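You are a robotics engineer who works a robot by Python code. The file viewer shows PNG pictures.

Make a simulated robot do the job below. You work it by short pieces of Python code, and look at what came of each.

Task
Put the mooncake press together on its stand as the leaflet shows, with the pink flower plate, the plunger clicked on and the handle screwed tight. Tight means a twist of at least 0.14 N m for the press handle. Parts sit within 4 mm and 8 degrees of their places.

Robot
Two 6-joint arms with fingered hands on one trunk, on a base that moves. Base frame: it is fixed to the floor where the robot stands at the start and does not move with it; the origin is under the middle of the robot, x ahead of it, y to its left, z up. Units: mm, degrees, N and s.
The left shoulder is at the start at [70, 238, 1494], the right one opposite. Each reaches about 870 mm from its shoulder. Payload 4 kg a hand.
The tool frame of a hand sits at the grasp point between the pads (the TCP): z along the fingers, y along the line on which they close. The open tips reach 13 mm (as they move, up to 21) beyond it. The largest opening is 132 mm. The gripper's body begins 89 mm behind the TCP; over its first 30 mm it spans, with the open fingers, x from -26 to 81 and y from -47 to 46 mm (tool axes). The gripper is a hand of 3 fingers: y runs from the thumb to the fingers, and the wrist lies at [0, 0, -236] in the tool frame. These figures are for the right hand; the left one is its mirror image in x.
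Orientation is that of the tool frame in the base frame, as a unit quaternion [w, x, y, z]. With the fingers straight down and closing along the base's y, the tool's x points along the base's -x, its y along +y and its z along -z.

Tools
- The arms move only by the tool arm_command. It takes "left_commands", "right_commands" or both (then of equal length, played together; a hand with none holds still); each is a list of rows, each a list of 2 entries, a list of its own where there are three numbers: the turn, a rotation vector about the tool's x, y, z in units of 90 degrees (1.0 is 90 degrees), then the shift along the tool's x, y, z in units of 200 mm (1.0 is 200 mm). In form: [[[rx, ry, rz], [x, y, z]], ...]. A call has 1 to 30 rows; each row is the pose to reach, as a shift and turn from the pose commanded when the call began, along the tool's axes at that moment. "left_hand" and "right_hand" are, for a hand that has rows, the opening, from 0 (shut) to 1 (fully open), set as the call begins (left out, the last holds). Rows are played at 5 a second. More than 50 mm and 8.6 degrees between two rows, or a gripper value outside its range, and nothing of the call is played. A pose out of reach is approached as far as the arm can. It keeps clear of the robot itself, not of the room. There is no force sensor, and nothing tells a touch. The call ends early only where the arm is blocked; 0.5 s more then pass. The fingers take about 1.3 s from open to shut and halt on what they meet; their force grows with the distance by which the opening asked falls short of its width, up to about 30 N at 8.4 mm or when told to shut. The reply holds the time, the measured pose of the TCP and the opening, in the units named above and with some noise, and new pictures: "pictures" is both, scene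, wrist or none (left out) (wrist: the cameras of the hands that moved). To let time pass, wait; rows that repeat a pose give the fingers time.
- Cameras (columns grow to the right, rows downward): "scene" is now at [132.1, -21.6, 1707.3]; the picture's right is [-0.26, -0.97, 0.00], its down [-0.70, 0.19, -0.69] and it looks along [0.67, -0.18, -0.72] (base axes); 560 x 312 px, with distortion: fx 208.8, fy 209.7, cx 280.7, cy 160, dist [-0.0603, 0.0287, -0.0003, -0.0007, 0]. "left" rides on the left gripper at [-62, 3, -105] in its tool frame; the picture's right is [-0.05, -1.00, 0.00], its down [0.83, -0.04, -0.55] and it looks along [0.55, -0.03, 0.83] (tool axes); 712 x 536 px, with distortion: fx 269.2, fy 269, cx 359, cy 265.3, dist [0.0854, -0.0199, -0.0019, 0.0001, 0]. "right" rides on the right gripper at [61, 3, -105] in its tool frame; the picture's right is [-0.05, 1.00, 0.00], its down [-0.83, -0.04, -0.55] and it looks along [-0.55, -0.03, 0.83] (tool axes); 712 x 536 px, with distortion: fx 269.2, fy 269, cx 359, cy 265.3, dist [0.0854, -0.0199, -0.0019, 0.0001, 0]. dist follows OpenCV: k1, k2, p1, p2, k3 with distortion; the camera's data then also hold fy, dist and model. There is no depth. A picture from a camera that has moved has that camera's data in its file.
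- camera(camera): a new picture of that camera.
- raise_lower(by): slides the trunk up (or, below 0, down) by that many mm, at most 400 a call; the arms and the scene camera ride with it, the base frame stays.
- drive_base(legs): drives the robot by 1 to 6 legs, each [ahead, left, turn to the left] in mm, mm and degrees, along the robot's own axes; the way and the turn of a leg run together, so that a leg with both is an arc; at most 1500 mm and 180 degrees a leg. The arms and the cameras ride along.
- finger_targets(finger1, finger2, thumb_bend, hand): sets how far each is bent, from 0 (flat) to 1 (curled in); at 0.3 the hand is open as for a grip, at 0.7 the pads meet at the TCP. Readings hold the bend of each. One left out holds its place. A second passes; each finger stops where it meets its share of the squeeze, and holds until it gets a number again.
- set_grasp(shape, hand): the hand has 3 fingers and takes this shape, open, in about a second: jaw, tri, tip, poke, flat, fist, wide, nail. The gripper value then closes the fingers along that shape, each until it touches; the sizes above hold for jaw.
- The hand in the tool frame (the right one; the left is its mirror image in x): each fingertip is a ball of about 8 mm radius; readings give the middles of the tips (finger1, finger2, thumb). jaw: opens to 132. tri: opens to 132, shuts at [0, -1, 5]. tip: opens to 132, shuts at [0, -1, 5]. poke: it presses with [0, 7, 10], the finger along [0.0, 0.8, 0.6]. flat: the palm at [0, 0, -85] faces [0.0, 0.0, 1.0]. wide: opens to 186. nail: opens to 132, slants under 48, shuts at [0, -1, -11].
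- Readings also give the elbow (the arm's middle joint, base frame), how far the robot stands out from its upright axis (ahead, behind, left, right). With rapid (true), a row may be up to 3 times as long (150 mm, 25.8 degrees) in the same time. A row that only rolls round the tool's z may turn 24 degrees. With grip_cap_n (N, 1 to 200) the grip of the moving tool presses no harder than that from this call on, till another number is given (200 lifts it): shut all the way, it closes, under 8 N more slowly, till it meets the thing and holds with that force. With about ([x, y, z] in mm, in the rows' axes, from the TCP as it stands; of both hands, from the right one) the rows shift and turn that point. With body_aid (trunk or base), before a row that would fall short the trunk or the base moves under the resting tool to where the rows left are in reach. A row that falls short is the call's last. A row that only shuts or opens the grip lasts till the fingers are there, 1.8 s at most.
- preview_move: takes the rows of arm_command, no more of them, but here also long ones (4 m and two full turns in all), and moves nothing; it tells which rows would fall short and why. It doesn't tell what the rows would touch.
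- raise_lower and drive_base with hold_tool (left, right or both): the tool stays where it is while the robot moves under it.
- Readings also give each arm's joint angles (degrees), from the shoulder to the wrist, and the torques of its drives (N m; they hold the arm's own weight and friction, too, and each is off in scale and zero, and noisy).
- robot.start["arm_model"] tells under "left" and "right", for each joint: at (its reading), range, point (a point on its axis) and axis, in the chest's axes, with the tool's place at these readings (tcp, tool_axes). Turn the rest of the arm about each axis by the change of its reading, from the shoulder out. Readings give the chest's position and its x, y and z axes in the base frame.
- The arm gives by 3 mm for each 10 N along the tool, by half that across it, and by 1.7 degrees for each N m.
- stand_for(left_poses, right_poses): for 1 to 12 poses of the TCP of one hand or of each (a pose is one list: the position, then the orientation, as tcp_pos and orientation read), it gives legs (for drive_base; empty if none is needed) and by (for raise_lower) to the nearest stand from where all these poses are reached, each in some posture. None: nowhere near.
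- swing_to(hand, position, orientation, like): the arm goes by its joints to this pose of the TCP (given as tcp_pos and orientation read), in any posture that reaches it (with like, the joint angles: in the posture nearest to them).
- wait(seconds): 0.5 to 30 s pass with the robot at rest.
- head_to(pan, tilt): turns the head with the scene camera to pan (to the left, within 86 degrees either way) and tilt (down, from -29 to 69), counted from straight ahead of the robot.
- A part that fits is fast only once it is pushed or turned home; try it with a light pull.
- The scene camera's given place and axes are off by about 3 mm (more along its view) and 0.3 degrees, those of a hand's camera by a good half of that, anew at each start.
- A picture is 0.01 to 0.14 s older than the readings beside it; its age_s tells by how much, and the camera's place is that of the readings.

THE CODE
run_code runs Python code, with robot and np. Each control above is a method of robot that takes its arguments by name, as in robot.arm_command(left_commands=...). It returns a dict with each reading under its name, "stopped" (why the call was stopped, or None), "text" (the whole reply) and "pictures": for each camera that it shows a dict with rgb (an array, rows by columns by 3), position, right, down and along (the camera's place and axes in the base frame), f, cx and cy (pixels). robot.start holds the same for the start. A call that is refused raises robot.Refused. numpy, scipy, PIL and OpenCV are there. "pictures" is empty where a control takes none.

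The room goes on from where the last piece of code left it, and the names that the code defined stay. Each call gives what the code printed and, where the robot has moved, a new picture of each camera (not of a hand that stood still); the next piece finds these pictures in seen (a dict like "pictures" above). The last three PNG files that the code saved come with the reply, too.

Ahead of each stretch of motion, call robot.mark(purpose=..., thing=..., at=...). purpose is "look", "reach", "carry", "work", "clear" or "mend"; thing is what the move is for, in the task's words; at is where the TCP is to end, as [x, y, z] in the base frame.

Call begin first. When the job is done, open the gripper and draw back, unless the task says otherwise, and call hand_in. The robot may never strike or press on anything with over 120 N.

Request:
begin()

```text
The code runs in /workdir/runs/start0.
time: 0.0
left_tcp_pos: [594.5, 168.3, 1073.5]
left_orientation: [-0.001, 0.001, 1.0, 0.0]
left_finger_gap: 132.2
left_shape: jaw
left_bend: [0.3, 0.3, 0.3]
left_fingertips: [[-11.7, 74.2, 5.2], [12.4, 74.3, 4.9], [0.1, -75.1, 3.7]]
left_joint angles: [36.0, -8.6, 0.0, 69.3, -7.2, -105.4, 93.2]
left_joint torques: [12.09, -1.59, -0.48, 8.26, 0.02, -0.13, -0.02]
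left_elbow: [280.2, 188.7, 1255.5]
right_tcp_pos: [444.2, -282.0, 1058.4]
right_orientation: [0.002, 0.0, 1.0, 0.001]
right_finger_gap: 131.6
right_shape: jaw
right_bend: [0.3, 0.3, 0.3]
right_fingertips: [[11.8, 73.6, 4.7], [-12.1, 74.1, 4.9], [-0.5, -74.5, 4.0]]
right_joint angles: [7.9, 10.2, 0.0, 108.0, 11.2, -115.3, -86.5]
right_joint torques: [9.24, 2.18, -0.07, 5.74, 0.01, -0.05, 0.1]
right_elbow: [140.5, -295.0, 1184.0]
trunk travel left (down, up): [-940.0, 0.0]
robot x, y, heading: [-1.5, 0.9, -0.0]
stands out: [683.0, 269.0, 299.0, 368.0]
chest position: [4.1, -1.2, 1494.2]
chest axes: [[1.0, 0.0, -0.0027], [0.0, 1.0, 0.0004], [0.0027, -0.0004, 1.0]]
head pan, tilt: [-15.1, 46.2]
at 0 s; pictures: scene, right, left
```

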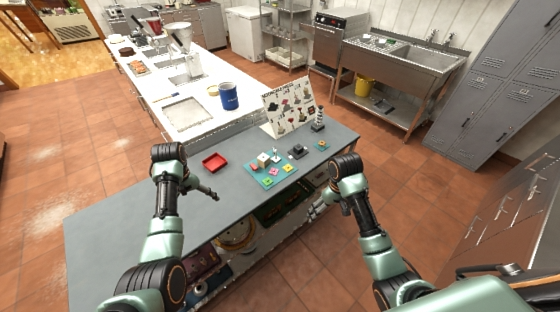

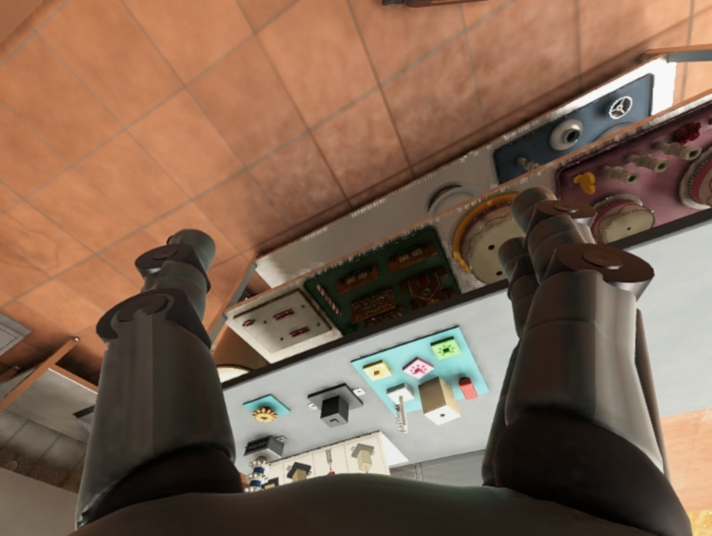

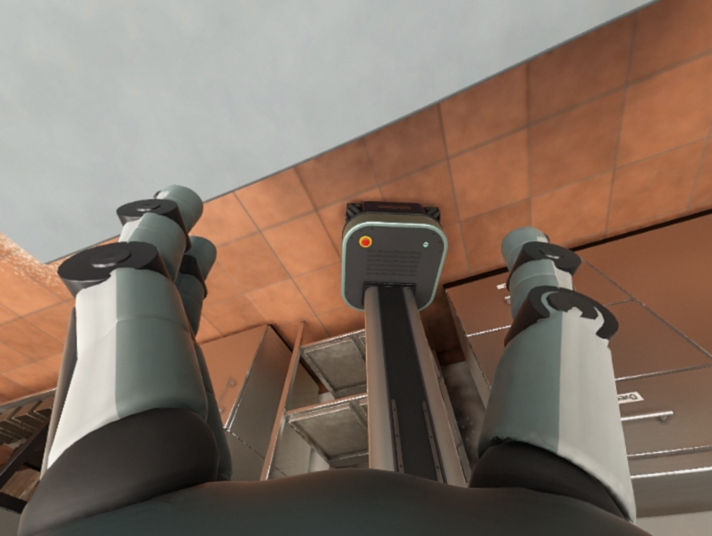

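```python
import numpy as np, cv2
from PIL import Image
print(robot.start.keys())
P=robot.start['pictures']
for k,v in P.items():
    print(k,{a:(b if a!='rgb' else b.shape) for a,b in v.items()})
print(robot.start['arm_model'])
def crop(p,x0,y0,x1,y1,s,name):
    im=Image.fromarray(p['rgb'][y0:y1,x0:x1]).resize(((x1-x0)*s,(y1-y0)*s),Image.LANCZOS); im.save(name)
crop(P['scene'],190,65,370,205,6,'a.png')
crop(P['right'],220,310,510,500,4,'b.png')
```

```text
dict_keys(['stopped', 'text', 'time', 'left_tcp_pos', 'left_orientation', 'left_finger_gap', 'left_shape', 'left_bend', 'left_fingertips', 'left_joint angles', 'left_joint torques', 'left_elbow', 'right_tcp_pos', 'right_orientation', 'right_finger_gap', 'right_shape', 'right_bend', 'right_fingertips', 'right_joint angles', 'right_joint torques', 'right_elbow', 'trunk travel left (down, up)', 'robot x, y, heading', 'stands out', 'chest position', 'chest axes', 'head pan, tilt', 'pictures', 'arm_model'])
scene {'position': array([ 132.1,  -21.6, 1707.3]), 'right': array([-2.607e-01, -9.654e-01,  3.000e-04]), 'down': array([-0.6983,  0.1884, -0.6906]), 'along': array([ 0.6667, -0.1803, -0.7232]), 'f': 208.8, 'cx': 280.7, 'cy': 160.0, 'fy': 209.7, 'dist': array([-0.0603,  0.0287, -0.0003, -0.0007,  0.    ]), 'model': 'radial', 'age_s': 0.095, 'rgb': (312, 560, 3)}
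right {'position': array([ 383.1, -280.5, 1161.3]), 'right': array([0.053 , 0.9986, 0.0013]), 'down': array([ 0.8292, -0.0447,  0.5572]), 'along': array([ 0.5565, -0.0283, -0.8304]), 'f': 269.2, 'cx': 359.0, 'cy': 265.3, 'fy': 269.0, 'dist': array([ 0.0854, -0.0199, -0.0019,  0.0001,  0.    ]), 'model': 'radial', 'age_s': 0.074, 'rgb': (536, 712, 3)}
left {'position': array([ 657.4,  170.7, 1179.9]), 'right': array([ 0.0537, -0.9985, -0.001 ]), 'down': array([-0.8306, -0.0452,  0.5551]), 'along': array([-0.5543, -0.029 , -0.8318]), 'f': 269.2, 'cx': 359.0, 'cy': 265.3, 'fy': 269.0, 'dist': array([ 0.0854, -0.0199, -0.0019,  0.0001,  0.    ]), 'model': 'radial', 'age_s': 0.082, 'rgb': (536, 712, 3)}
{'left': {'at': [36.04, -8.61, 0.0, 69.28, -7.21, -105.43, 93.2], 'range': [[-66.0, 170.0], [-23.0, 147.0], [0.0, 0.0], [2.0, 144.0], [-164.0, 164.0], [-115.0, 115.0], [-172.0, 172.0]], 'point': [[66.0, 168.5, 0.5], [66.0, 238.3, 0.5], [122.2, 223.9, -76.2], [277.3, 190.2, -237.6], [382.2, 180.7, -238.9], [588.4, 169.3, -180.9], [588.6, 169.3, -235.9]], 'axis': [[0.0, -1.0, 0.0004], [0.807, 0.0002, 0.5906], [0.0, 0.0, 0.0], [-0.0884, -0.9887, 0.1212], [-0.9614, 0.0528, -0.2702], [-0.055, -0.9985, 0.0004], [-0.0043, 0.0007, 1.0]], 'slides': [False, False, False, False, False, False, False], 'tcp': [589.4, 169.2, -417.3], 'tool_axes': [[-1.0, -0.0008, -0.0043], [-0.0008, 1.0, -0.0007], [0.0043, -0.0007, -1.0]]}, 'right': {'at': [7.86, 10.19, 0.0, 108.01, 11.24, -115.26, -86.51], 'range': [[-66.0, 170.0], [-23.0, 147.0], [0.0, 0.0], [2.0, 144.0], [-164.0, 164.0], [-115.0, 115.0], [-172.0, 172.0]], 'point': [[66.0, -167.2, 0.7], [66.0, -237.0, 0.7], [79.2, -254.1, -93.0], [139.6, -293.9, -307.5], [243.5, -293.4, -290.1], [436.4, -281.6, -197.0], [436.8, -281.6, -252.0]], 'axis': [[0.0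, -1.0, 0.0004], [-0.9902, -0.0001, -0.1395], [0.0, 0.0, 0.0], [-0.0247, -0.9842, 0.1755], [0.8992, 0.0549, 0.434], [0.0609, -0.9981, -0.0001], [0.008, 0.0006, -1.0]], 'slides': [False, False, False, False, False, False, False], 'tcp': [438.3, -281.5, -433.4], 'tool_axes': [[-1.0, -0.0001, -0.008], [-0.0001, 1.0, 0.0006], [0.008, 0.0006, -1.0]]}}
at 0 s; pictures: a.png, b.png
```

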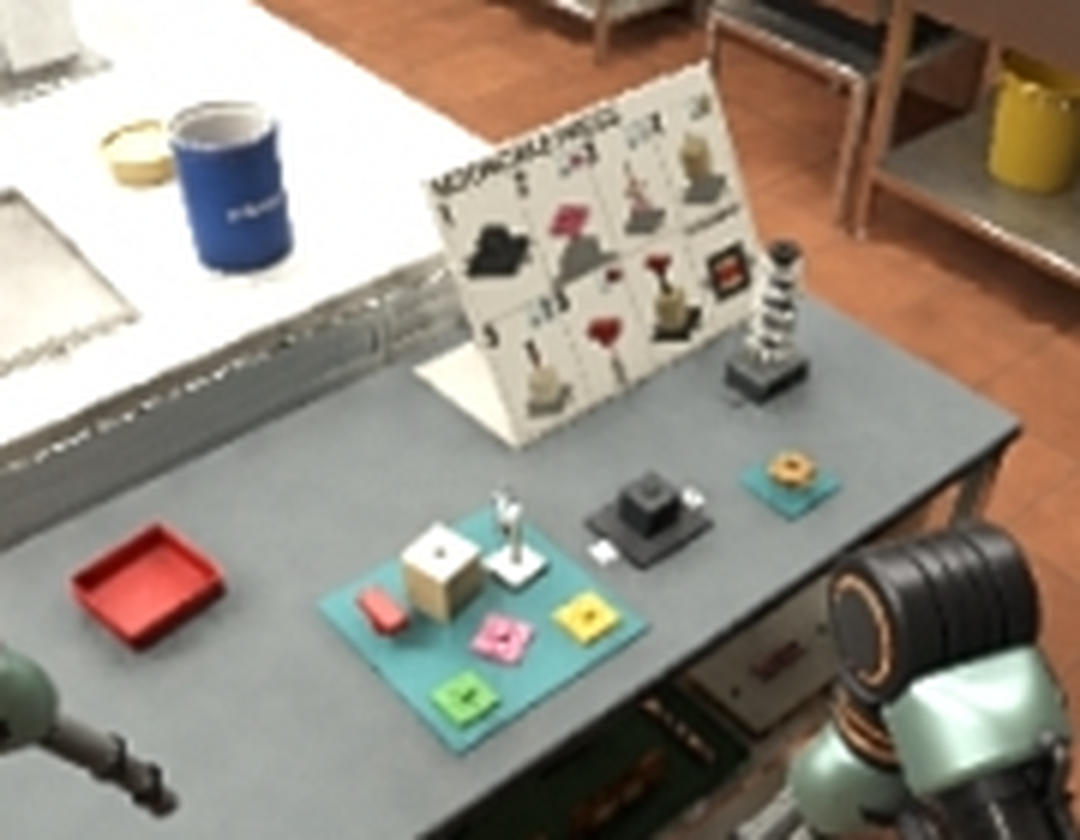

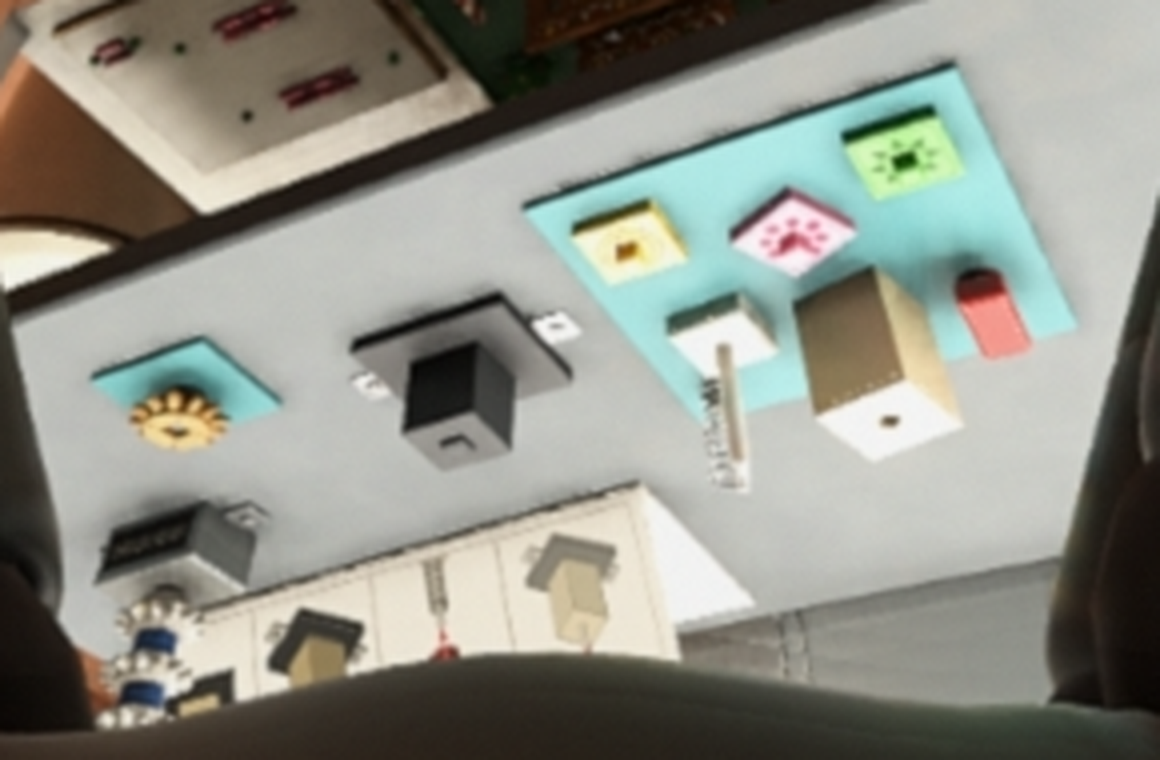

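```python
from scipy.spatial.transform import Rotation as Rot
np.set_printoptions(precision=1,suppress=True)
def KD(p):
    return np.array([[p['f'],0,p['cx']],[0,p['fy'],p['cy']],[0,0,1.]]),np.array(p['dist'],float)
def Rc(p):
    M=np.array([p['right'],p['down'],p['along']]).T
    u,s,vt=np.linalg.svd(M); return u@vt
def ray(p,uv):
    K,D=KD(p)
    n=cv2.undistortPointsIter(np.array([[uv]],float),K,D,None,None,(3,100,1e-9))[0,0]
    d=Rc(p)@np.array([n[0],n[1],1]); return np.array(p['position'],float),d/np.linalg.norm(d)
def onz(p,uv,z):
    o,d=ray(p,uv); return o+d*(z-o[2])/d[2]
def proj(p,X):
    K,D=KD(p); X=np.atleast_2d(np.array(X,float))
    Xc=(X-p['position'])@Rc(p)
    return cv2.projectPoints(Xc,np.zeros(3),np.zeros(3),K,D)[0][:,0]
def tri(obs):
    A=np.zeros((3,3));b=np.zeros(3);rs=[]
    for p,uv in obs:
        o,d=ray(p,uv);M=np.eye(3)-np.outer(d,d);A+=M;b+=M@o;rs.append((o,M))
    X=np.linalg.solve(A,b); return X,[round(float(np.linalg.norm(M@(X-o))),1) for o,M in rs]
S0=P['scene'];R0=P['right']
def a(u,v): return (190+(u+.5)/6-.5,65+(v+.5)/6-.5)
def b(u,v): return (220+(u+.5)/4-.5,310+(v+.5)/4-.5)
for n,ua,ub in [('mat front right',(650,626),(525,207)),('mat front left',(458,753),(955,65)),('mat back left',(318,605),(1077,327)),('body hole',(440,552),(889,421)),('pink',(503,636),(793,238)),('green',(466,694),(904,160)),('yellow',(589,614),(628,250)),('stand top',(652,487),(458,446)),('gear',(792,465),(178,428)),('leaflet bl',(520,447),(640,483)),('handle',(382,606),(995,318))]:
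    print(n,tri([(S0,a(*ua)),(R0,b(*ub))]))
```

```text
mat front right (array([ 877.1, -325.2,  794.3]), [2.1, 2.1])
mat front left (array([ 775.6, -114.2,  799.2]), [2.0, 2.0])
mat back left (array([981.6, -19.8, 802.3]), [0.6, 0.6])
body hole (array([ 962.8, -141.1,  862.1]), [0.6, 0.6])
pink (array([ 891.9, -183.6,  806.6]), [1.2, 1.2])
green (array([ 830.8, -133.9,  808.5]), [2.0, 2.0])
yellow (array([ 897.7, -270.3,  806.7]), [0.9, 0.9])
stand top (array([1016.2, -370.8,  842.9]), [1.3, 1.3])
gear (array([1044. , -543.2,  810.7]), [0.3, 0.3])
leaflet bl (array([1163.6, -268.1,  795.9]), [2.3, 2.3])
handle (array([944.8, -77.6, 820.9]), [2.6, 2.6])
at 0 s; pictures: none, as the robot has not moved
```

```python
L0=P['left']
for uv in [(510,287),(225,385)]: print('edge R',onz(R0,uv,795))
for uv in [(650,0),(210,200),(440,102)]: print('edge L',onz(L0,uv,795))
for uv in [a(1020,425),a(420,832)]: print('edge S',onz(S0,uv,795))
for z in (0,150,300):
    print(z,[onz(L0,uv,z) for uv in [(346,204),(440,207),(345,228),(445,228),(393,221),(345,300),(435,305)]])
for n,uv in [('tray',a(148,585)),('leaflet br',a(770,325)),('tower',a(768,385)),('stand base c',a(648,530))]: print(n,onz(S0,uv,797))
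crop(L0,300,170,480,340,5,'a.png')
crop(S0,255,72,322,142,14,'b.png')
```

```text
edge R [686.8 -40.3 795. ]
edge R [ 935.3 -609.6  795. ]
edge L [ 728.4 -111.3  795. ]
edge L [502.3 378.5 795. ]
edge L [640.   73.3 795. ]
edge S [1056.3 -833.5  795. ]
edge S [710.  -67.3 795. ]
0 [array([203. , 206.7,   0. ]), array([ 209.8, -221.7,    0. ]), array([ 83.1, 208.5,   0. ]), array([ 107.1, -269.1,    0. ]), array([131.4, -17.4,   0. ]), array([-373.4,  197.2,    0. ]), array([-381.6, -324.9,    0. ])]
150 [array([260.8, 202.1, 150. ]), array([ 266.7, -171.8,  150. ]), array([156.1, 203.7, 150. ]), array([ 177.1, -213.2,  150. ]), array([198.3,   6.5, 150. ]), array([-242.4,  193.8,  150. ]), array([-249.5, -261.9,  150. ])]
300 [array([318.6, 197.6, 300. ]), array([ 323.6, -121.9,  300. ]), array([229.1, 198.9, 300. ]), array([ 247. , -157.3,  300. ]), array([265.1,  30.4, 300. ]), array([-111.3,  190.4,  300. ]), array([-117.4, -198.9,  300. ])]
tray [1058.4  141.   797. ]
leaflet br [1307.9 -627.2  797. ]
tower [1196.5 -579.   797. ]
stand base c [1002.5 -366.   797. ]
at 0 s; pictures: a.png, b.png
```

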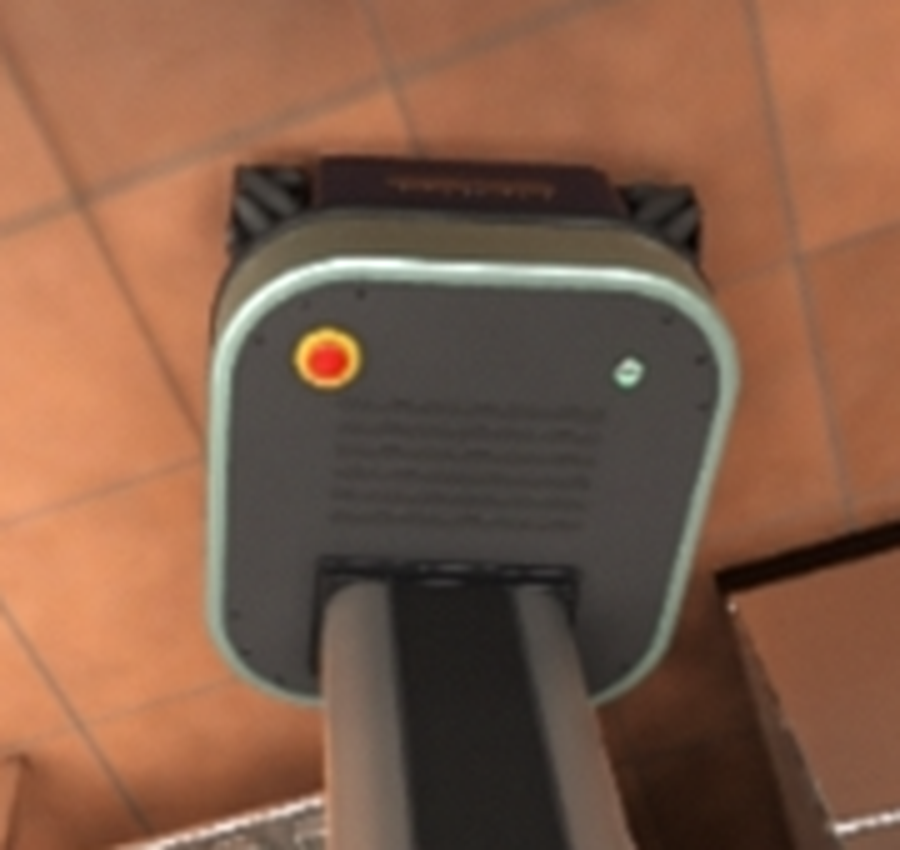

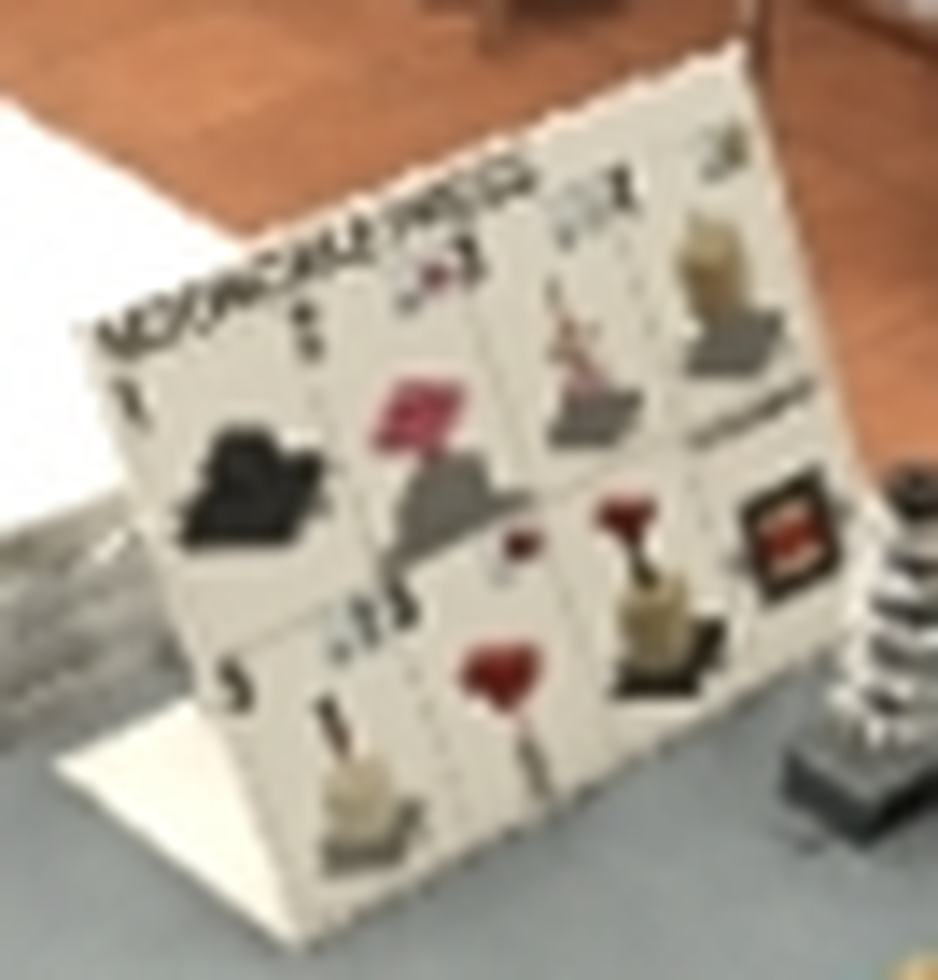

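```python
from scipy.optimize import least_squares
AM=robot.start['arm_model']
def fk(side,q):
    m=AM[side];R=np.eye(3);t=np.zeros(3)
    for i in range(7):
        ax=np.array(m['axis'][i]);n=np.linalg.norm(ax)
        if n<.5: continue
        Ri=Rot.from_rotvec(ax/n*np.radians(q[i]-m['at'][i])).as_matrix();p=np.array(m['point'][i])
        t=t+R@(p-Ri@p);R=R@Ri
    return R@np.array(m['tcp'])+t, R@np.array(m['tool_axes']).T
IDX=[0,1,3,4,5,6]
def ik(side,p,Rt,q0=None):
    m=AM[side];rg=np.array(m['range'])[IDX]
    q0=np.array(m['at'] if q0 is None else q0,float)
    def full(x):
        q=np.zeros(7);q[IDX]=x;return q
    def f(x):
        pp,RR=fk(side,full(x));return np.r_[pp-p,300*Rot.from_matrix(RR@Rt.T).as_rotvec()]
    r=least_squares(f,np.clip(q0[IDX],rg[:,0]+.1,rg[:,1]-.1),bounds=(rg[:,0],rg[:,1]))
    return full(r.x),np.linalg.norm(r.fun)
def Rdown(yaw): return Rot.from_euler('z',yaw,degrees=True).as_matrix()@np.diag([-1.,1,-1])
TH=24.6
nU=np.array([np.cos(np.radians(TH)),np.sin(np.radians(TH)),0]);nV=np.array([-nU[1],nU[0],0])
def uvz(X): return np.array([X@nU,X@nV,X[2]])
def xyz(u,v,z): return u*nU+v*nV+np.array([0,0,z])
for n,ua,ub in [('plunger foot',(517,568),(722,340)),('rod top',(515,510),(738,455)),('spring top',(500,493),(730,483))]:
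    X,e=tri([(S0,a(*ua)),(R0,b(*ub))]);print(n,uvz(X),e)
for uv in [(445,283),(712,210),(270,325),(345,335)]: print('cab L',uvz(onz(L0,uv,0)))
for uv in [(450,265),(440,180),(405,142),(500,165)]: print('floor S',uvz(onz(S0,uv,0)))
pts={'pink':(734,-538,806),'plunger':(815,-615,880),'body':(817,-529,845),'spring':(880,-630,840),'handle':(827,-464,810),'stand lo':(765,-755,848),'stand hi':(765,-755,1030),'springhi':(880,-630,950)}
for bu,bv,cz in [(290,-860,1494),(290,-860,1440),(290,-860,1400),(270,-860,1400),(290,-860,1370)]:
    print(bu,bv,cz)
    for n,(u,v,z) in pts.items():
        q,e=ik('left',np.array([u-bu-5,v-bv,z-cz]),Rdown(0));print('  ',n,q,round(e,1))
```

```text
plunger foot [ 792.2 -602.8  812.3] [0.6, 0.6]
rod top [ 812.6 -613.8  864.5] [4.3, 4.3]
spring top [ 851.7 -629.8  854.7] [0.6, 0.6]
cab L [-343.8 -222.7    0. ]
cab L [ -357.7 -1349.7     0. ]
cab L [-272.7  838.1    0. ]
cab L [-525.2  449.     0. ]
floor S [ -352.3 -1413.7     0. ]
floor S [   56.7 -2233.3     0. ]
floor S [  605.  -2519.7     0. ]
floor S [ -297.5 -2994.3     0. ]
290 -860 1494
   pink [ 11.9   9.2   0.   54.9   9.7 -67.3  84.3] 0.0
   plunger [ 22.6   0.7   0.   55.4   0.7 -78.2  89.6] 0.0
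   body [ 29.1   9.    0.   36.9   8.5 -66.8  82.2] 0.0
   spring [ 45.1  -0.7   0.   10.7  -0.6 -53.7  90.8] 23.7
   handle [ 40.   13.7   0.   10.7  13.1 -50.3  73. ] 23.1
   stand lo [ 16.1 -14.7   0.   55.4 -14.8 -72.8  98.7] 0.0
   stand hi [  12.3  -23.     0.    92.4  -23.1 -104.8   89. ] 1.5
   springhi [ 34.9  -0.9   0.   49.   -0.7 -84.   90.6] 0.0
290 -860 1440
   pink [  7.2  10.7   0.   71.2  10.8 -78.9  86.5] 0.0
   plunger [ 20.1   0.8   0.   69.1   0.8 -89.3  89.7] 0.0
   body [ 23.   10.3   0.   56.9   9.6 -80.5  84.3] 0.0
   spring [ 42.5  -0.8   0.   24.8  -0.6 -67.5  90.8] 0.0
   handle [ 34.5  15.    0.   29.5  13.5 -65.7  75.7] 0.0
   stand lo [ 12.4 -17.    0.   70.2 -16.7 -83.6  95.7] 0.0
   stand hi [  15.9  -23.     0.    97.7  -22.9 -113.9   87.2] 11.9
   springhi [ 33.4  -0.9   0.   61.2  -0.8 -94.8  90.5] 0.0
290 -860 1400
   pink [  5.4  12.    0.   80.6  12.  -86.4  88. ] 0.0
   plunger [ 19.7   0.9   0.   76.8   0.8 -96.7  89.8] 0.0
   body [ 21.3  11.3   0.   66.7  10.5 -88.5  85.5] 0.0
   spring [ 36.   -0.8   0.   44.1  -0.7 -80.3  90.6] 0.0
   handle [ 28.1  16.5   0.   47.6  14.8 -77.3  78.7] 0.0
   stand lo [ 11.3 -18.9   0.   78.6 -18.5 -90.7  93.7] 0.0
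   stand hi [  17.3  -23.     0.   100.2  -22.8 -115.    86.4] 30.6
   springhi [  33.8   -1.     0.    67.7   -0.9 -101.7   90.4] 0.0
270 -860 1400
   pink [  9.3  11.3   0.   75.9  11.2 -85.7  87.3] 0.0
   plunger [ 23.7   0.9   0.   70.9   0.8 -94.8  89.7] 0.0
   body [ 25.8  10.6   0.   60.1   9.5 -86.5  84.7] 0.0
   spring [ 43.5  -0.8   0.   30.9  -0.6 -74.6  90.7] 0.0
   handle [ 34.6  15.5   0.   37.4  13.2 -73.5  77.2] 0.0
   stand lo [ 15.4 -17.7   0.   73.5 -17.  -89.8  94.9] 0.0
   stand hi [  20.8  -23.     0.    96.   -23.1 -115.    87.8] 20.8
   springhi [ 38.3  -0.9   0.   60.3  -0.8 -98.7  90.5] 0.0
290 -860 1370
   pink [  4.8  13.1   0.   86.6  13.1 -91.7  89.2] 0.0
   plunger [  20.1    1.     0.    81.7    0.9 -102.    89.9] 0.0
   body [ 20.8  12.1   0.   72.7  11.3 -94.   86.4] 0.0
   spring [ 34.2  -0.9   0.   52.6  -0.8 -87.   90.5] 0.0
   handle [ 26.   17.6   0.   56.2  15.9 -83.7  80.3] 0.0
   stand lo [ 11.1 -20.3   0.   84.  -20.1 -95.6  92.1] 0.0
   stand hi [  18.1  -23.     0.   101.8  -22.7 -115.    85.8] 51.4
   springhi [  34.8   -1.1    0.    71.6   -0.9 -106.6   90.3] 0.0
at 0 s; pictures: none, as the robot has not moved
```

```python
o,d=ray(S0,a(425,182));t=(-728-o@nV)/(d@nV);print('leaflet top',uvz(o+t*d))
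o,d=ray(S0,a(783,250));t=(846-o@nU)/(d@nU);print('tower top',uvz(o+t*d))
def leg_to(r,X,hd):
    x,y,h=r['robot x, y, heading'];D=np.array([X[0]-x,X[1]-y]);th=np.radians(hd-h)
    c=np.radians(h)+th/2;w=np.array([[np.cos(c),np.sin(c)],[-np.sin(c),np.cos(c)]])@D
    if abs(th)>1e-3: w*=(th/2)/np.sin(th/2)
    return [float(w[0]),float(w[1]),float(hd-h)]
lg=leg_to(robot.start,xyz(285,-650,0),TH);print(lg)
robot.mark(purpose='reach',thing='mooncake press parts on the table',at=[float(v) for v in xyz(880,-482,1073)])
r=robot.drive_base(legs=[lg]);print(r['text'])
```

```text
leaflet top [1093.  -728.  1057.6]
tower top [  846.  -1013.1   983.3]
[421.4311122087381, -580.0096077347564, 24.6]
time: 4.1
left_tcp_pos: [1004.0, -63.2, 1074.4]
left_orientation: [-0.001, -0.219, 0.976, -0.001]
left_finger_gap: 132.2
left_shape: jaw
left_bend: [0.3, 0.3, 0.3]
left_fingertips: [[-11.7, 74.2, 5.2], [12.4, 74.3, 4.9], [0.1, -75.1, 3.7]]
left_joint angles: [36.0, -8.6, 0.0, 69.3, -7.3, -105.5, 93.2]
left_joint torques: [12.51, -1.51, -0.7, 8.0, 0.2, -0.06, 0.04]
left_elbow: [710.7, -179.2, 1258.3]
right_tcp_pos: [1058.4, -535.6, 1059.3]
right_orientation: [0.0, -0.219, 0.976, 0.001]
right_finger_gap: 131.6
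right_shape: jaw
right_bend: [0.3, 0.3, 0.3]
right_fingertips: [[11.8, 73.6, 4.7], [-12.1, 74.1, 4.9], [-0.5, -74.5, 4.0]]
right_joint angles: [7.9, 10.2, 0.0, 108.0, 11.3, -115.3, -86.5]
right_joint torques: [9.7, 2.06, -0.07, 5.56, -0.08, 0.06, 0.02]
right_elbow: [792.3, -673.2, 1180.5]
trunk travel left (down, up): [-940.0, 0.0]
robot x, y, heading: [538.8, -472.9, 25.4]
stands out: [681.0, 268.0, 301.0, 367.0]
chest position: [539.8, -468.7, 1494.9]
chest axes: [[0.9044, 0.4266, -0.0018], [-0.4266, 0.9044, -0.0006], [0.0014, 0.0013, 1.0]]
head pan, tilt: [-15.1, 46.2]
at 4 s; pictures: scene, right, left
```

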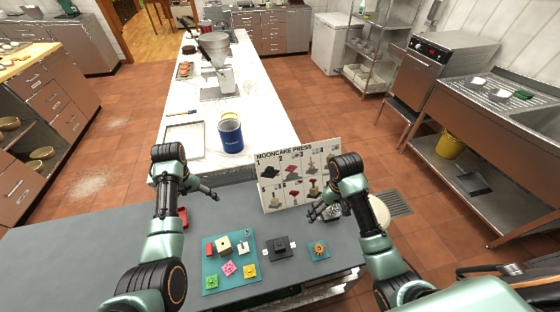

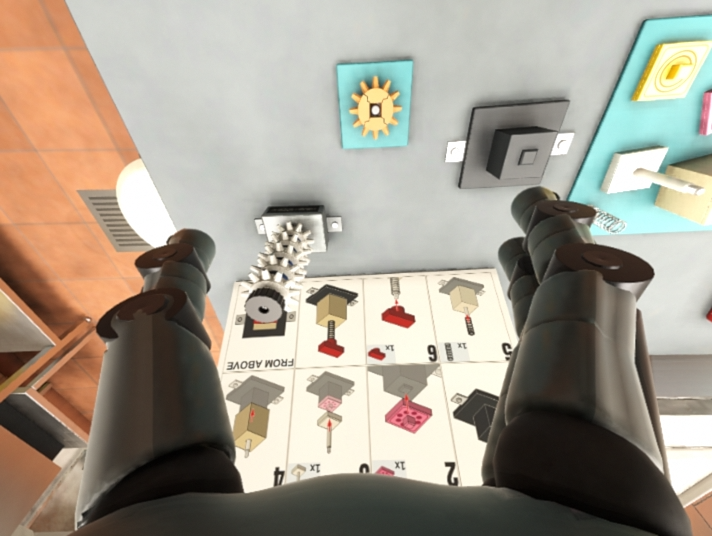

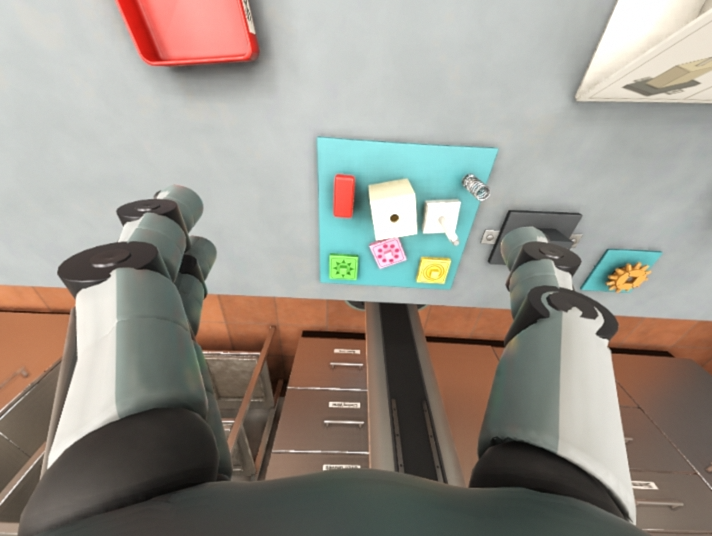

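```python
S1,R1,L1=seen['scene'],seen['right'],seen['left']
def many(cam,n=6):
    ps=[robot.camera(camera=cam)['pictures'][cam] for i in range(n)]
    p=dict(ps[-1]);p['rgb']=np.mean([q['rgb'] for q in ps],0).round().astype(np.uint8)
    for k in ('position','right','down','along'): p[k]=np.mean([q[k] for q in ps],0)
    return p
R1=many('right');L1=many('left')
def cropr(p,x0,y0,x1,y1,s,name):
    Image.fromarray(p['rgb'][y0:y1,x0:x1][::-1,::-1]).resize(((x1-x0)*s,(y1-y0)*s),Image.BICUBIC).save(name)
cropr(R1,215,265,525,495,5,'a.png')
crop(L1,310,130,510,300,7,'b.png')
crop(R1,435,5,712,245,5,'c.png')
```

```text
at 4 s; pictures: a.png, b.png, c.png
```

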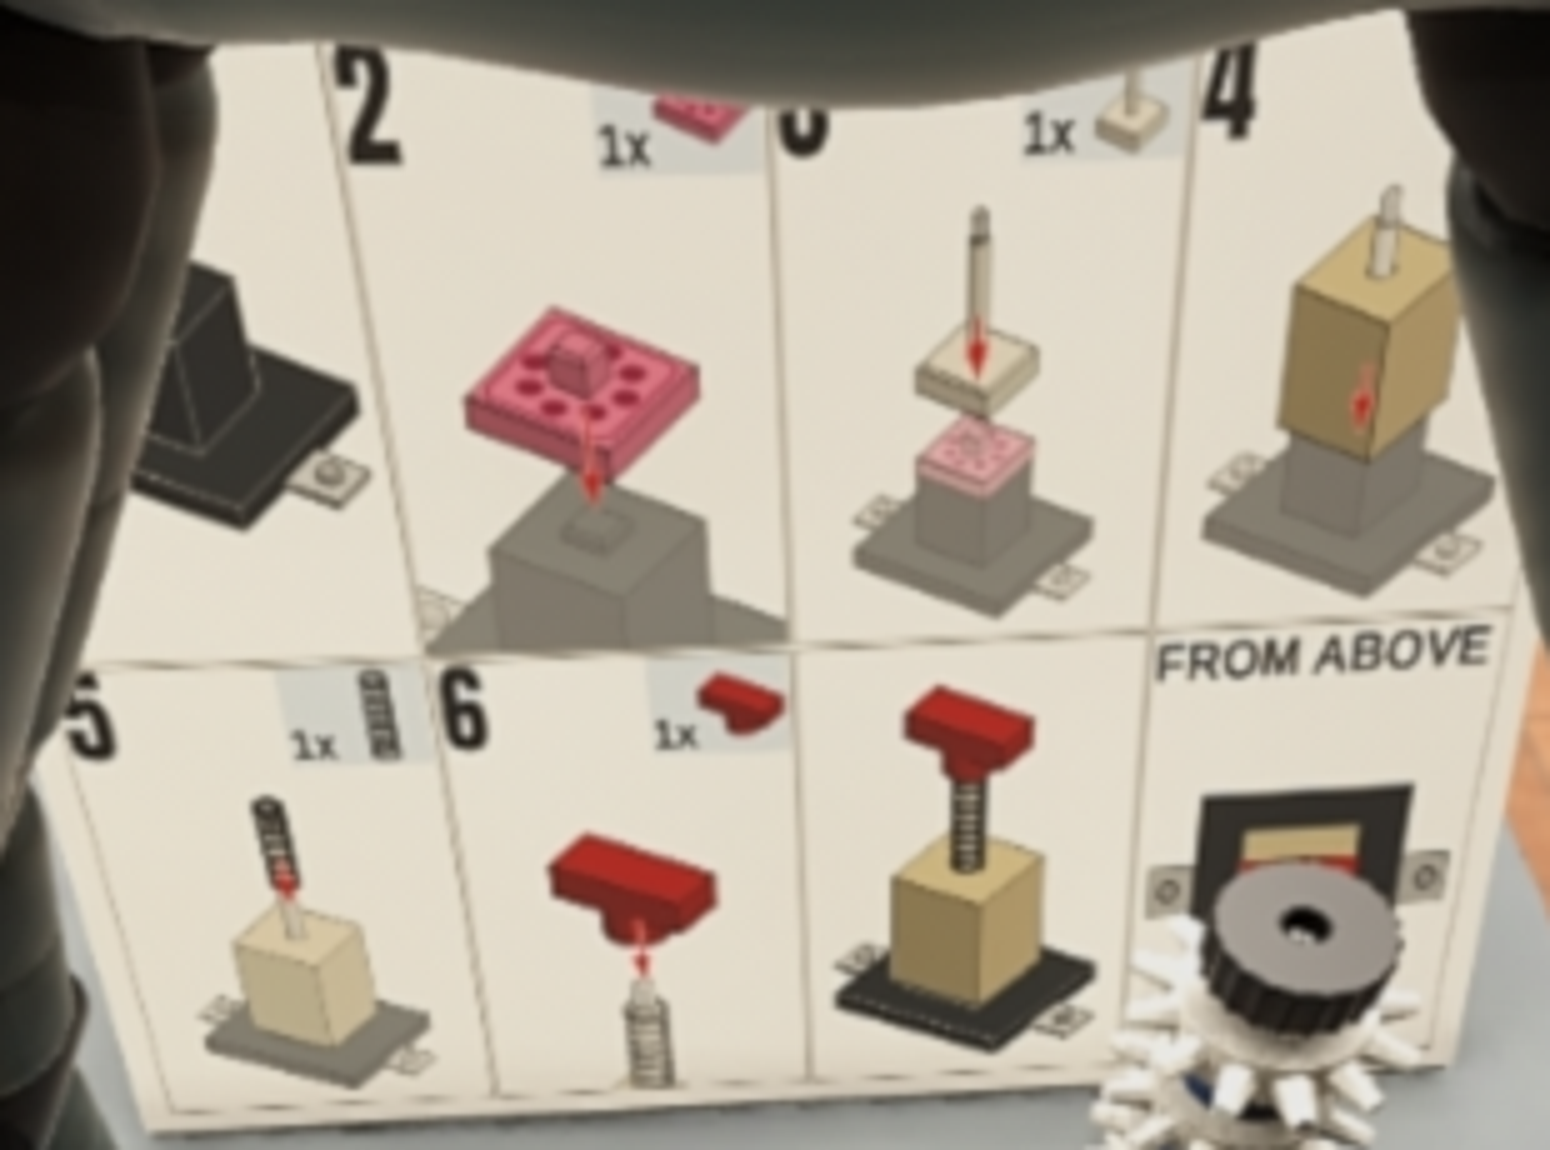

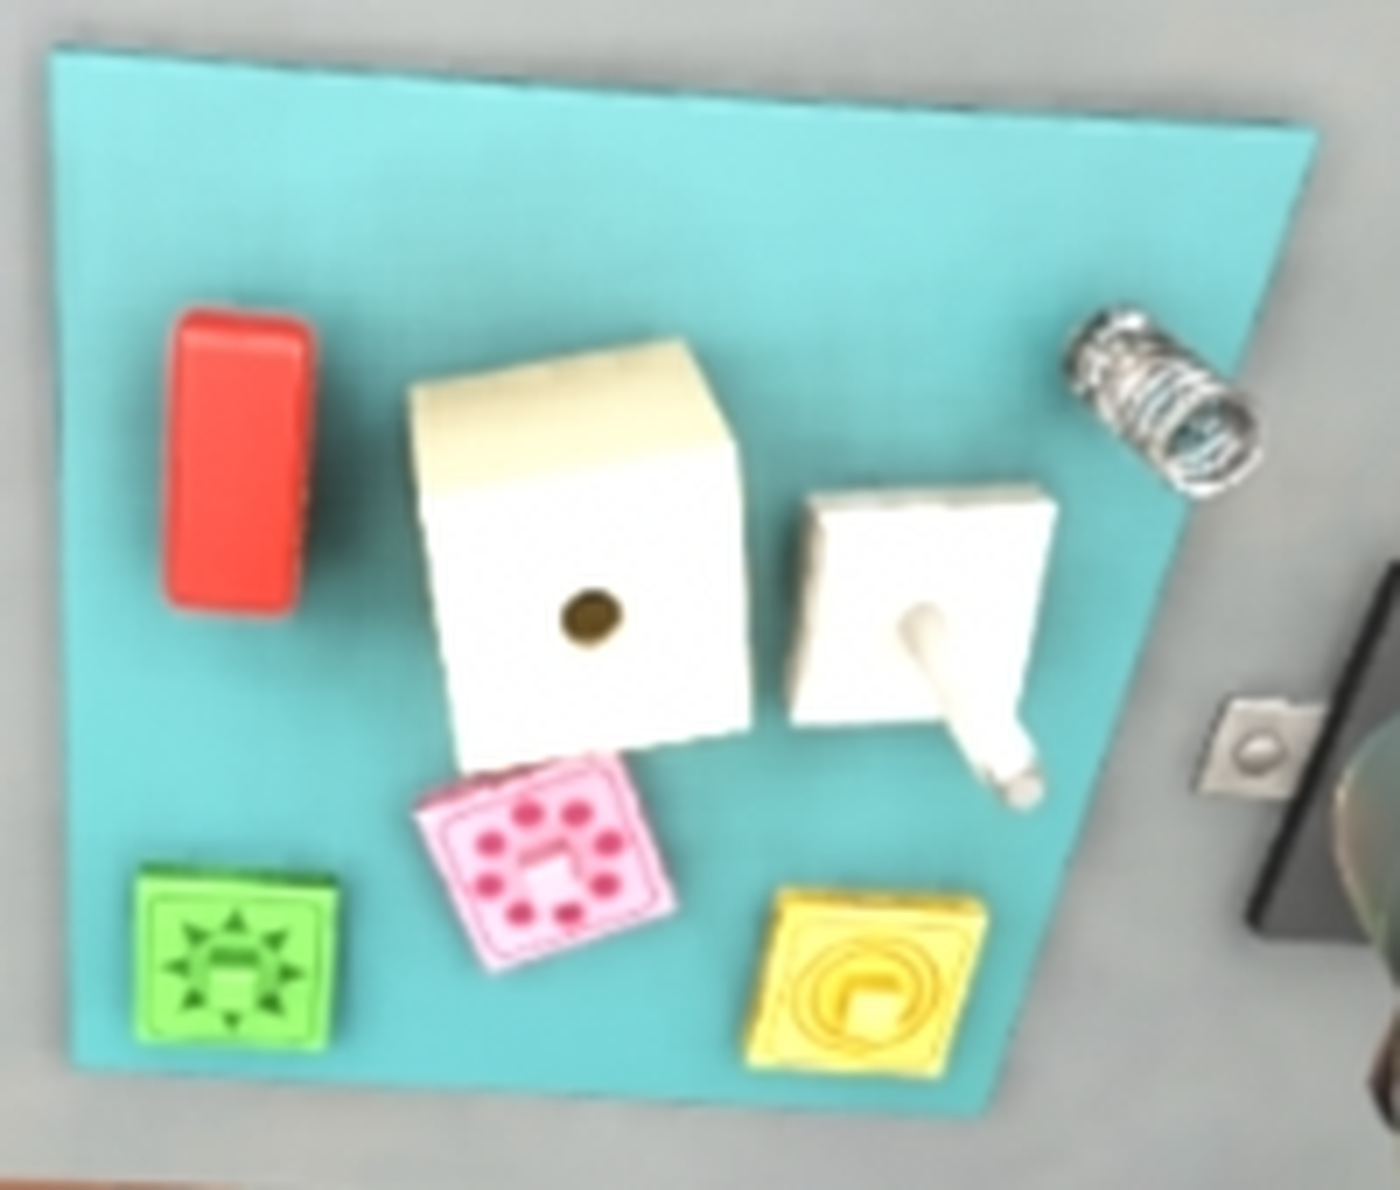

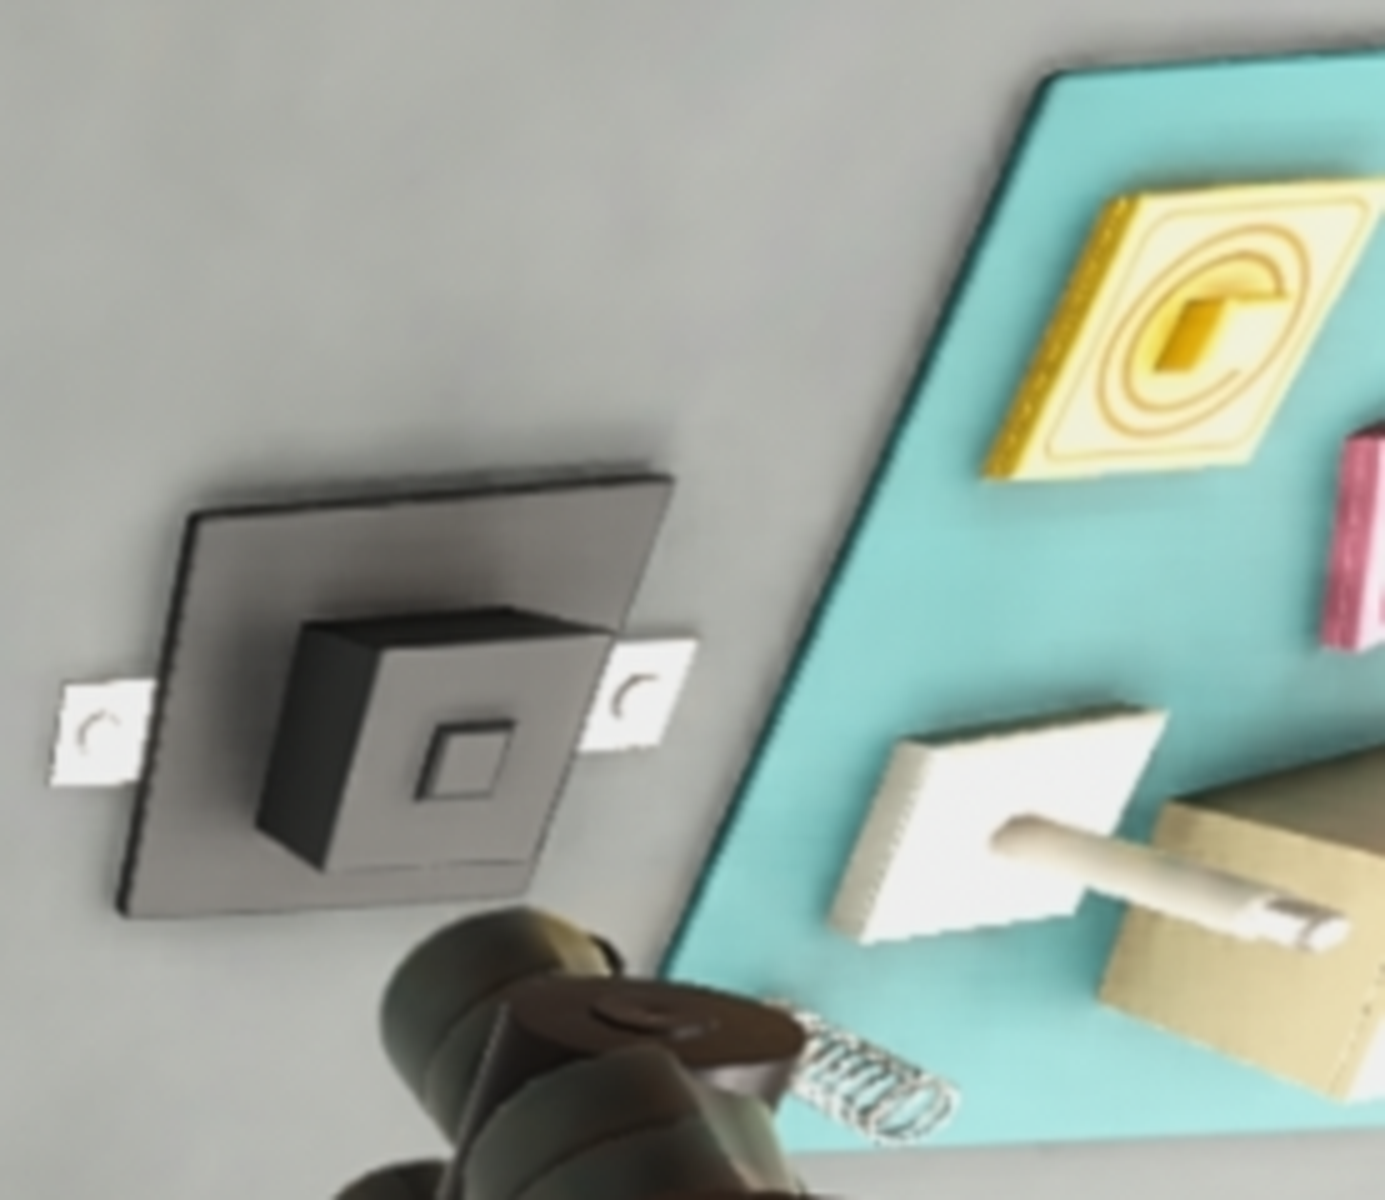

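```python
def px(x0,y0,s): return lambda u,v:(x0+(u+.5)/s-.5,y0+(v+.5)/s-.5)
l=px(310,130,7);c=px(435,5,5)
T={}
for n,ul,ur in [('mat fr',(986,1113),(1055,76)),('tab screw',(1260,752),(640,700)),('yel fr',(942,1078),(1132,197)),('yel br',(986,913),(1015,478)),('yel bl',(779,905),(1246,462)),
 ('plg fr',(1008,717),(930,755)),('plg fl',(791,724),(1168,712)),('plg br',(1057,505),(866,943)),('plg bl',(819,509),(1075,912)),('rod top',(1023,790),(1329,932)),('spring top',(1213,447),(921,1105)),
 ('pink fr',(678,908),(1378,437)),('stand base fl',(1262,938),(673,480)),('body br',(737,440),(1350,1100))]:
    X,e=tri([(L1,l(*ul)),(R1,c(*ur))]);T[n]=X;print(n,uvz(X),e)
cropr(R1,330,355,450,470,10,'a.png')
cropr(R1,225,270,380,375,9,'b.png')
```

```text
mat fr [ 651.4 -653.   801.8] [1.6, 1.6]
tab screw [ 757.  -686.3  802.2] [1.5, 1.5]
yel fr [ 670.  -635.4  811.3] [0.6, 0.6]
yel br [ 716.8 -633.5  811.4] [1.9, 1.9]
yel bl [ 716.5 -586.6  810.2] [0.9, 0.9]
plg fr [ 770.  -624.5  814.9] [0.2, 0.2]
plg fl [ 764.9 -578.6  815.1] [1.3, 1.3]
plg br [ 815.6 -620.1  816.7] [2.0, 2.0]
plg bl [ 811.6 -574.   815.1] [2.3, 2.3]
rod top [ 790.1 -599.4  888.4] [1.7, 1.7]
spring top [ 840.9 -626.2  857.8] [2.7, 2.7]
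pink fr [ 713.9 -563.3  810.4] [1.4, 1.4]
stand base fl [ 711.8 -700.2  807.3] [1.3, 1.3]
body br [ 840.6 -543.3  865.3] [2.7, 2.7]
at 4 s; pictures: a.png, b.png
```

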